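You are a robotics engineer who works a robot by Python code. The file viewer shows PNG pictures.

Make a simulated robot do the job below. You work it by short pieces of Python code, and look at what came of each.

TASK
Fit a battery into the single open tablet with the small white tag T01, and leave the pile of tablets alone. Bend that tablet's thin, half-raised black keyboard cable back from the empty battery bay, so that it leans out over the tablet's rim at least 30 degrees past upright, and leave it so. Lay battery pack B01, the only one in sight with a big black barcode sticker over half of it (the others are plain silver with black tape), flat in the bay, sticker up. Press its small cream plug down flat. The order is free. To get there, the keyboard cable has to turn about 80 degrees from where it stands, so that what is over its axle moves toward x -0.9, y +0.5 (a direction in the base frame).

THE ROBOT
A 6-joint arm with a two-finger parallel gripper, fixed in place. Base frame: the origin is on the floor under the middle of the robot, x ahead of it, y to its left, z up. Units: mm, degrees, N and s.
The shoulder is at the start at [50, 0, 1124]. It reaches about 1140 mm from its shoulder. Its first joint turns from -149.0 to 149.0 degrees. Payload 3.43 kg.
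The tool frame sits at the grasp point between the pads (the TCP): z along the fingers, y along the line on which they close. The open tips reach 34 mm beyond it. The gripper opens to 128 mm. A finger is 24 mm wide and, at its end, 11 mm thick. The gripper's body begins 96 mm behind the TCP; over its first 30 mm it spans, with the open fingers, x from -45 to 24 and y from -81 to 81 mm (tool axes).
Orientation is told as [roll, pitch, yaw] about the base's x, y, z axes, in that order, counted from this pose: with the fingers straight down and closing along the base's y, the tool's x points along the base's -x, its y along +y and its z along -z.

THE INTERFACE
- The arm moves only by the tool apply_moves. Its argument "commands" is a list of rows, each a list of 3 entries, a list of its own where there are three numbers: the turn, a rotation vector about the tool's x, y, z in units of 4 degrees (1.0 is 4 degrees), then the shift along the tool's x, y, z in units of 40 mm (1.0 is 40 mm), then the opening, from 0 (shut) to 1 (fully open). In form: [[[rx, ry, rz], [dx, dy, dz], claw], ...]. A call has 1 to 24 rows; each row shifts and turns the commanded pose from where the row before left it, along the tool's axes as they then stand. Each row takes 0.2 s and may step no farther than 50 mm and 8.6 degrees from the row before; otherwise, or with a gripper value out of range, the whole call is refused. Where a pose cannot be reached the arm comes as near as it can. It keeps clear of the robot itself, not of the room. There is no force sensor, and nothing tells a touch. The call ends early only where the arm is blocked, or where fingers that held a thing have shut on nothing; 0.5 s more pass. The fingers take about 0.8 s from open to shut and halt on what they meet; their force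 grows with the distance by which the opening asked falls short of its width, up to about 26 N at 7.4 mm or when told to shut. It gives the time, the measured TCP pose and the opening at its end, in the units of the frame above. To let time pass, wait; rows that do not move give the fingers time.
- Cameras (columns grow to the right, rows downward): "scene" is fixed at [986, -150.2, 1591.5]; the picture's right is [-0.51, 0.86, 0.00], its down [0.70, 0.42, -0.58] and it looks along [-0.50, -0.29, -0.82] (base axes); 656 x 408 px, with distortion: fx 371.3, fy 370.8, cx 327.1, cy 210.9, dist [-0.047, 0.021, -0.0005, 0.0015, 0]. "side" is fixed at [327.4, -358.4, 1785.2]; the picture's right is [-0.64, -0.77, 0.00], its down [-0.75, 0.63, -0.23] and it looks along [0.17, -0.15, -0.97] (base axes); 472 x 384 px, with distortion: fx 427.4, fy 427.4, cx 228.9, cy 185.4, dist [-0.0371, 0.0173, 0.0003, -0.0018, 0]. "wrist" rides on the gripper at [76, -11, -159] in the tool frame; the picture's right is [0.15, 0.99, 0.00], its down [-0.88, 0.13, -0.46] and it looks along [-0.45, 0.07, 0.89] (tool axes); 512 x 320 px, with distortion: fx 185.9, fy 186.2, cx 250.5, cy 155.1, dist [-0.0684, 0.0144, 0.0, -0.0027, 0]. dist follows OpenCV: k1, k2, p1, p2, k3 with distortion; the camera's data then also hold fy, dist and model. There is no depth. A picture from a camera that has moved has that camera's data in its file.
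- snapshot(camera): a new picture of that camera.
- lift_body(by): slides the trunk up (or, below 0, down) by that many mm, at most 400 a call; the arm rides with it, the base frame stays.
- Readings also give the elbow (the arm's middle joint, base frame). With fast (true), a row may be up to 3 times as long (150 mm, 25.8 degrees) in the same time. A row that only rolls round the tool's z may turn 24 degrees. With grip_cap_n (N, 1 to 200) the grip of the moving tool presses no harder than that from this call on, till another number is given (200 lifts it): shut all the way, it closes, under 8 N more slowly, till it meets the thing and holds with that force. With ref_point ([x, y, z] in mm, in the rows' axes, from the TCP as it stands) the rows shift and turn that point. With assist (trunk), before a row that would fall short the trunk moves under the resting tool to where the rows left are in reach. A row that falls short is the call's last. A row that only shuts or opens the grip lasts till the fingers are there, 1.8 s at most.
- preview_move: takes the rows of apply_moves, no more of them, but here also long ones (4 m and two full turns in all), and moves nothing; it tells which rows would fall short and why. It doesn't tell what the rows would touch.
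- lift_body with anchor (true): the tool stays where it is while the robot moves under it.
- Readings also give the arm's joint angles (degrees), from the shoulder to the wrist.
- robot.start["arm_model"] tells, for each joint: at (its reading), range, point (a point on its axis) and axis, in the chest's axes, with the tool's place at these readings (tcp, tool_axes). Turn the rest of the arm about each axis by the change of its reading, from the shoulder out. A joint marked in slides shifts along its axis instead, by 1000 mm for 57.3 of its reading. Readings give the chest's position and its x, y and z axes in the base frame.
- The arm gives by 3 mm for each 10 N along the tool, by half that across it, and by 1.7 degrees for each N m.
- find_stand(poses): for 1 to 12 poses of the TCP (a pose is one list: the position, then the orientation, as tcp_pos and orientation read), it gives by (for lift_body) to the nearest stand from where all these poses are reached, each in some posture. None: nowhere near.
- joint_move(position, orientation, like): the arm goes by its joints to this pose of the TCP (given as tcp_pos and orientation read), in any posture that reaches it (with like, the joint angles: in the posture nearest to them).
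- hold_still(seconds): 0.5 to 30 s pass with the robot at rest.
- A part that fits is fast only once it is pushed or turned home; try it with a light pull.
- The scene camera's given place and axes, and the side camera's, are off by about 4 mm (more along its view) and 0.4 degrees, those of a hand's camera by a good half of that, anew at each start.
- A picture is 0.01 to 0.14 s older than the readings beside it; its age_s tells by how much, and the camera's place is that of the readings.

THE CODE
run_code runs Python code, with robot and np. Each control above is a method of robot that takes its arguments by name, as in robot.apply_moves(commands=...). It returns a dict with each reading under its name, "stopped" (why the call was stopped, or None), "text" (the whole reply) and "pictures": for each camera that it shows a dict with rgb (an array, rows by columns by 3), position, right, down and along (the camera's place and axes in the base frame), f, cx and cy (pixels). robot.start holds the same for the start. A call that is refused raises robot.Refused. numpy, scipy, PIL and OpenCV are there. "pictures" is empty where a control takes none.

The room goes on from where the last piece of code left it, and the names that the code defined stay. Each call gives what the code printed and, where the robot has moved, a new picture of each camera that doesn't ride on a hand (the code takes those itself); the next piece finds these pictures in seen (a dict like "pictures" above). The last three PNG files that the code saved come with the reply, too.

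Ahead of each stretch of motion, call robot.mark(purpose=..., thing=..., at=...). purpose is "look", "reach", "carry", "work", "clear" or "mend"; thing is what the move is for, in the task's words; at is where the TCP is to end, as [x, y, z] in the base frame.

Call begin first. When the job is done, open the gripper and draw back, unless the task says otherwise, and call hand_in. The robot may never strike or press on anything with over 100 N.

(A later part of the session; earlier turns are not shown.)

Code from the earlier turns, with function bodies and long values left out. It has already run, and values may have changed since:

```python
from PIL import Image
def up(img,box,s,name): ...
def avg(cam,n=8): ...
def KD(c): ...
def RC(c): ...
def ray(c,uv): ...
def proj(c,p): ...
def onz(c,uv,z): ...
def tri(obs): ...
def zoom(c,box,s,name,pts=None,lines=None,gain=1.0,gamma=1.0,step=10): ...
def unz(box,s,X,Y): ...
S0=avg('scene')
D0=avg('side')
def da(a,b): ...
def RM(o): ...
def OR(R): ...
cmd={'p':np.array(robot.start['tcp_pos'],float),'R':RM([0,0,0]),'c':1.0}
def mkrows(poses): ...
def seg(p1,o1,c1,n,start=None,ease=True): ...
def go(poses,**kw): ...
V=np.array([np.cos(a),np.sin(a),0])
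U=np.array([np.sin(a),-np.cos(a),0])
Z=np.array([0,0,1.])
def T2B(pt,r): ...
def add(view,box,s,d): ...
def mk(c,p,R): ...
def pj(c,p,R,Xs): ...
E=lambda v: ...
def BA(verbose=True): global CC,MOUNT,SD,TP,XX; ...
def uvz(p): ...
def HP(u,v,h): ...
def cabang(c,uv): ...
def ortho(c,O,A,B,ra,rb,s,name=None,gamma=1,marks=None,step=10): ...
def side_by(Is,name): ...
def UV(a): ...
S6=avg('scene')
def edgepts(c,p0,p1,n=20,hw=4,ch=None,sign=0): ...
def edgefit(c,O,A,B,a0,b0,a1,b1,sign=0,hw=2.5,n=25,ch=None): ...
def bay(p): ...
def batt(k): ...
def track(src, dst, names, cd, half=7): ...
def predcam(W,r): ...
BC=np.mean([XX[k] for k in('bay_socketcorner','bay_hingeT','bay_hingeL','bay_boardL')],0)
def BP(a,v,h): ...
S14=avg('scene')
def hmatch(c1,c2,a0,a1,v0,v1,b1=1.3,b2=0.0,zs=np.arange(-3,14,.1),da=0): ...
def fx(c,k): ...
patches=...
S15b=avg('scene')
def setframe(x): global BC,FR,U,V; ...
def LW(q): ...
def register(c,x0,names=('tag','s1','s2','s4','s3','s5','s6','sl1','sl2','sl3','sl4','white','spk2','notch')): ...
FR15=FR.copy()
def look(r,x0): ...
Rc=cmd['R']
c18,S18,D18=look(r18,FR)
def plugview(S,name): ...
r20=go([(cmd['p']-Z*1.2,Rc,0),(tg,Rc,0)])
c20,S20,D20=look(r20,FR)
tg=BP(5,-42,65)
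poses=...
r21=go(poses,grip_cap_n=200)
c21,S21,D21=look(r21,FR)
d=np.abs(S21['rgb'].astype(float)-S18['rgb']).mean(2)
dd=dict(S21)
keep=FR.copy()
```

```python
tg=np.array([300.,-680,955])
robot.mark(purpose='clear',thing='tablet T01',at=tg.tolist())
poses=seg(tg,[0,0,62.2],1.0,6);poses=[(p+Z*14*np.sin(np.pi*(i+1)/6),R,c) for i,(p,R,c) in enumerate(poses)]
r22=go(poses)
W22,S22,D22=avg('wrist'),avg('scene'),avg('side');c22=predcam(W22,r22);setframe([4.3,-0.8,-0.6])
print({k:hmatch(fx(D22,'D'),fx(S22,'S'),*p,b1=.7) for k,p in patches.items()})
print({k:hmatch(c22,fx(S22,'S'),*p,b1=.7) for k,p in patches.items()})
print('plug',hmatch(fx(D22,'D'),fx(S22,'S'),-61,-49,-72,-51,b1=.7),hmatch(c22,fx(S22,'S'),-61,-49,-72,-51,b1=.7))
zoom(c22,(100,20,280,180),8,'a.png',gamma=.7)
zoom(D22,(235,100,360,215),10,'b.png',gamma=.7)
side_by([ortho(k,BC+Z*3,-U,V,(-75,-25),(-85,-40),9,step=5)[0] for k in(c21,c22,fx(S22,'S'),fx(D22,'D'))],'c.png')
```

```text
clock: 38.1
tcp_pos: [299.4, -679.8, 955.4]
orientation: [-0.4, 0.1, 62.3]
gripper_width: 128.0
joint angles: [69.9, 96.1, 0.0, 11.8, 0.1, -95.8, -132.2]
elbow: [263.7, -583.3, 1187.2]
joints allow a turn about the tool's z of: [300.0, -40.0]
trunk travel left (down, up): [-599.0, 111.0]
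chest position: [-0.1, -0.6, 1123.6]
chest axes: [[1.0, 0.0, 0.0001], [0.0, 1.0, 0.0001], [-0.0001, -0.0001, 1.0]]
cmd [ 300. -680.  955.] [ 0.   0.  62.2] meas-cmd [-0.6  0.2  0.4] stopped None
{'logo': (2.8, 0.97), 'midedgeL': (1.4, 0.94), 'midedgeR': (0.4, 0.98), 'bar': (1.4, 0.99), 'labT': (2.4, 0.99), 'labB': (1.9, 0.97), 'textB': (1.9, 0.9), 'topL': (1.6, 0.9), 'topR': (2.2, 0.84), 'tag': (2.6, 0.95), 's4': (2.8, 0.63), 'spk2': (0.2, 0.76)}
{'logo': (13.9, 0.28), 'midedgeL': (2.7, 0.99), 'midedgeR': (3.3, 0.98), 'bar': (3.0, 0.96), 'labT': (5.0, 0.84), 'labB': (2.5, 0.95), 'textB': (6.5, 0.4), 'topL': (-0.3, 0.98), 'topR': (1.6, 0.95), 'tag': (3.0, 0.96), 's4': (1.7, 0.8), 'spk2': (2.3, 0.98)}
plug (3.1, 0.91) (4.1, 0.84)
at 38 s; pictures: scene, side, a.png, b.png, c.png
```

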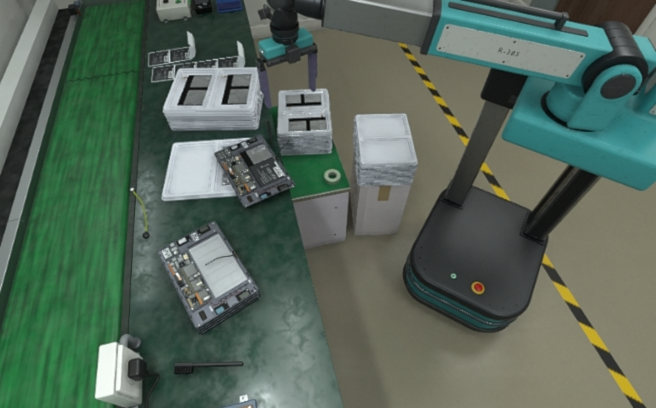

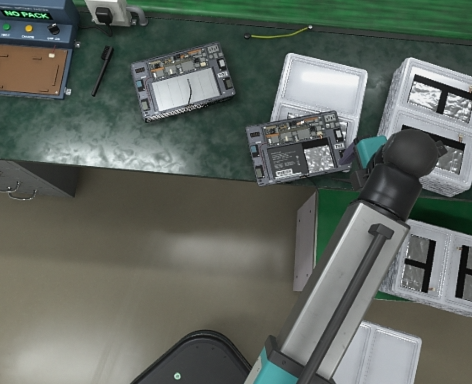

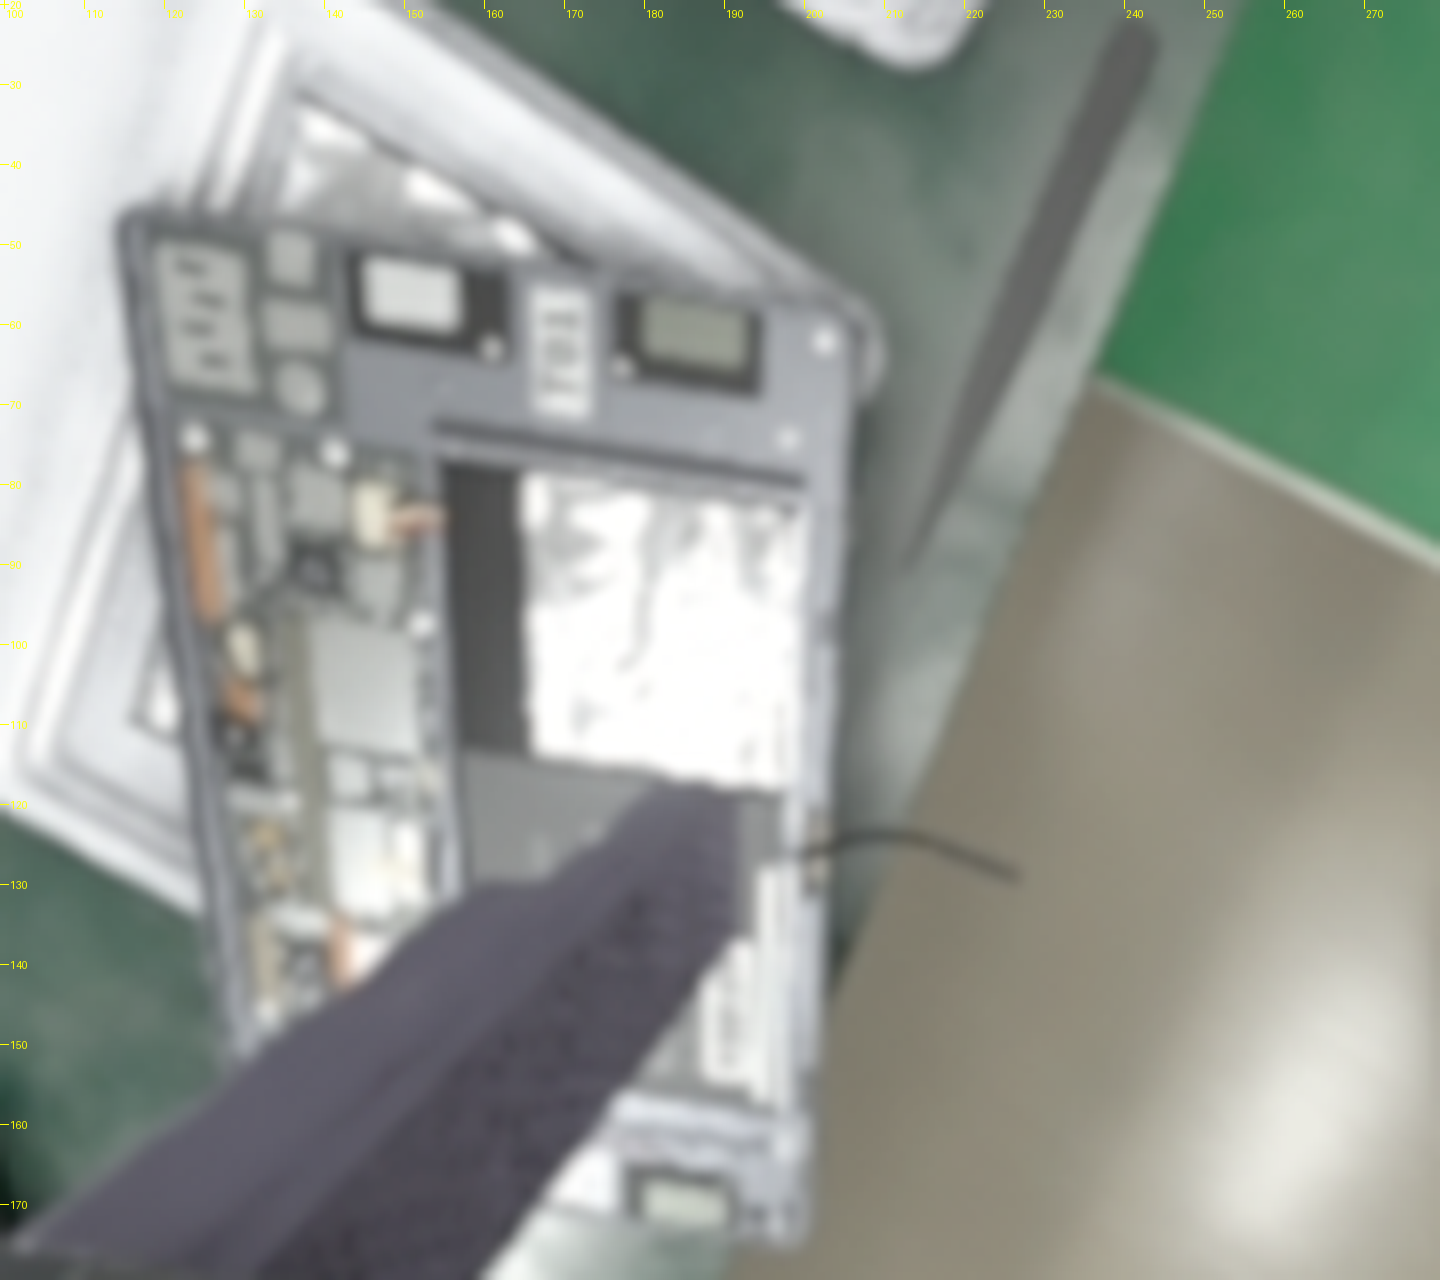

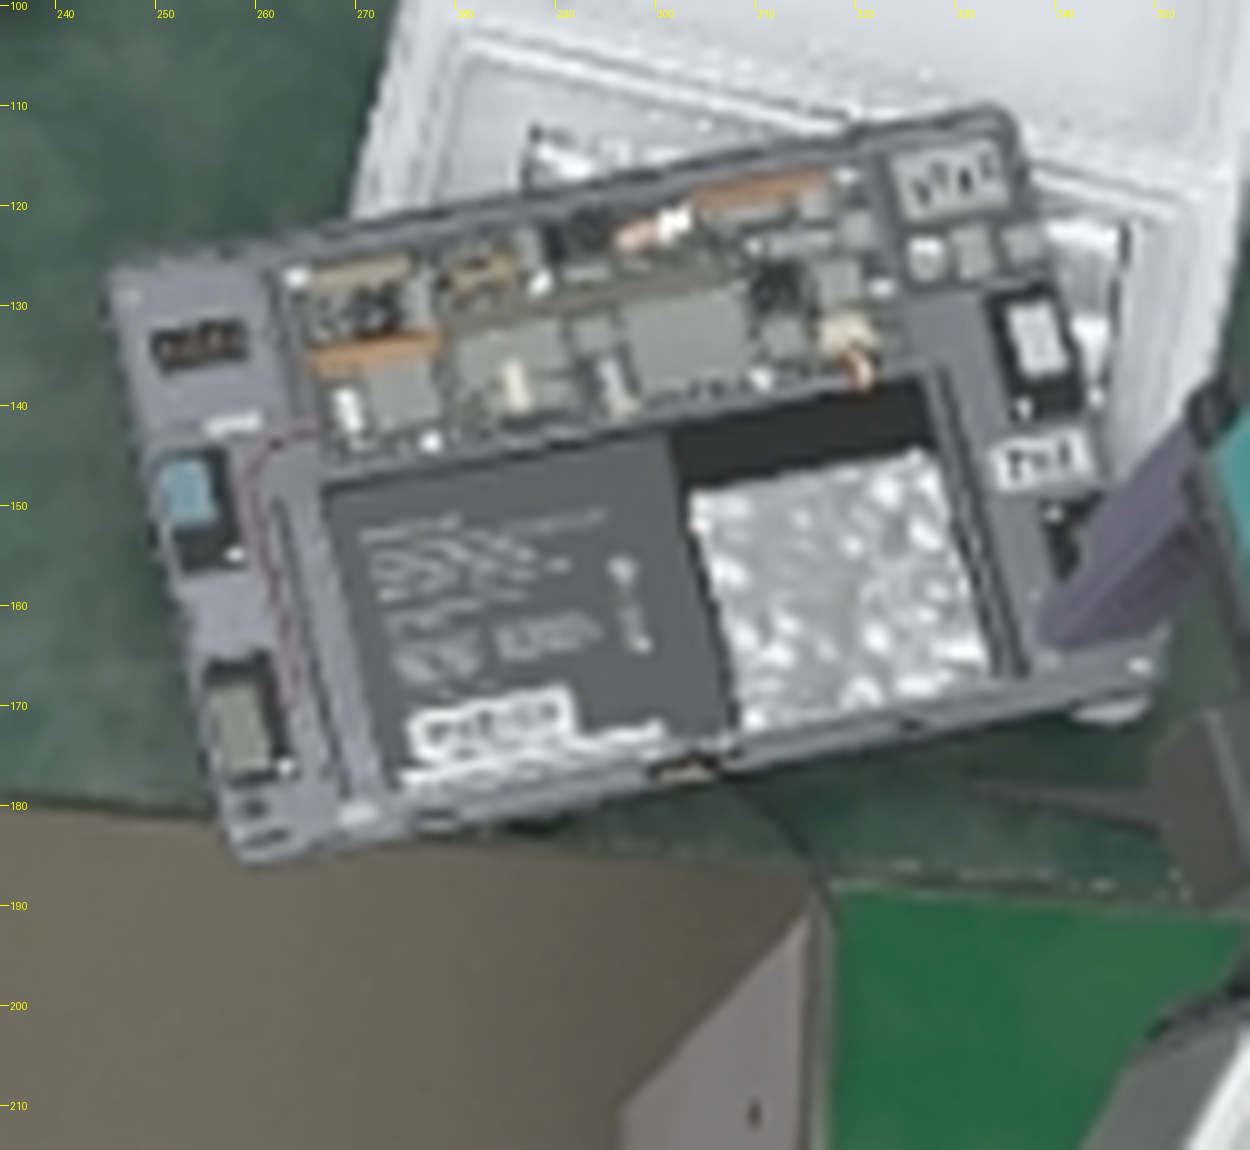

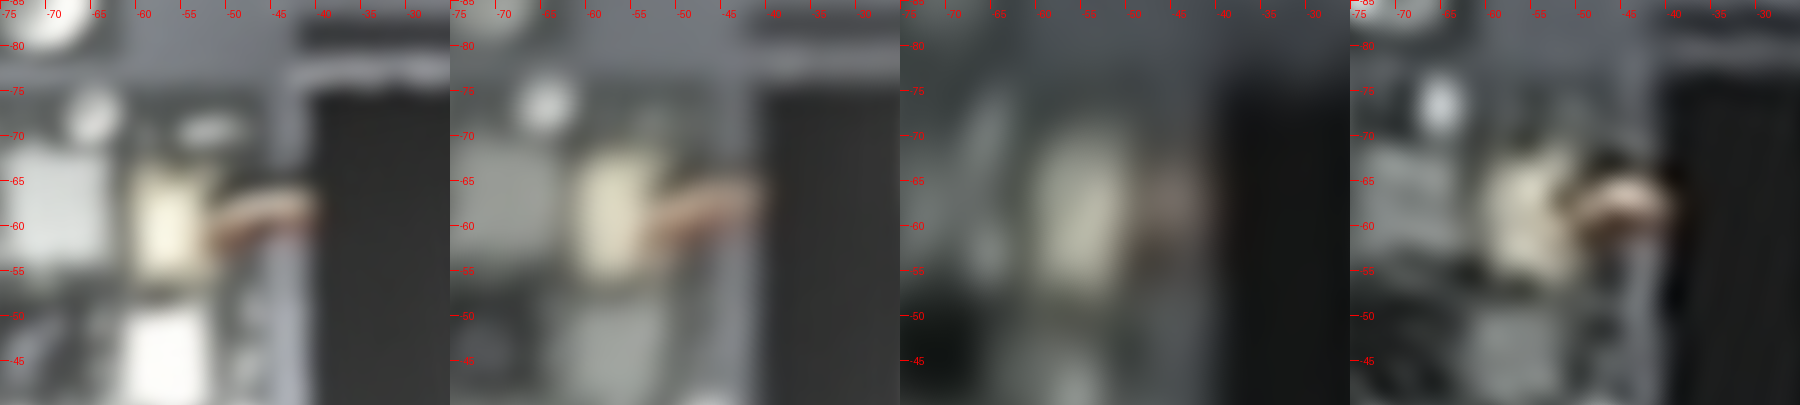

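```python
p,e=tri([(c22,unz((100,20),8,1020,879)),(fx(S22,'S'),unz((255,125),16,548,243)),(fx(D22,'D'),unz((235,100),10,838,930))])
q=bay(p);print(q,e,'deg past upright',[np.degrees(np.arctan2(q[0]-a,q[2]-z)).round(1) for a,z in((44,3),(47.5,4))])
side_by([Image.fromarray(np.clip(np.abs(a['rgb'].astype(float)-b['rgb'])*3,0,255).astype(np.uint8)) for a,b in((S0,S22),(D0,D22))],'a.png')
```

```text
[100.53 -12.14  40.89] [0.2, 0.3, 0.4] deg past upright [np.float64(56.2), np.float64(55.2)]
at 38 s; pictures: a.png
```

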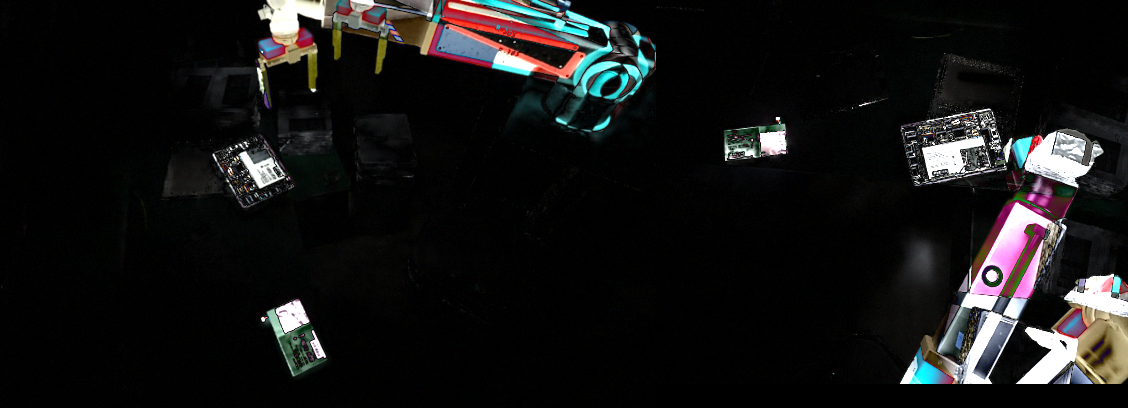

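Request:
hand_in()

```text
Handed in.
```

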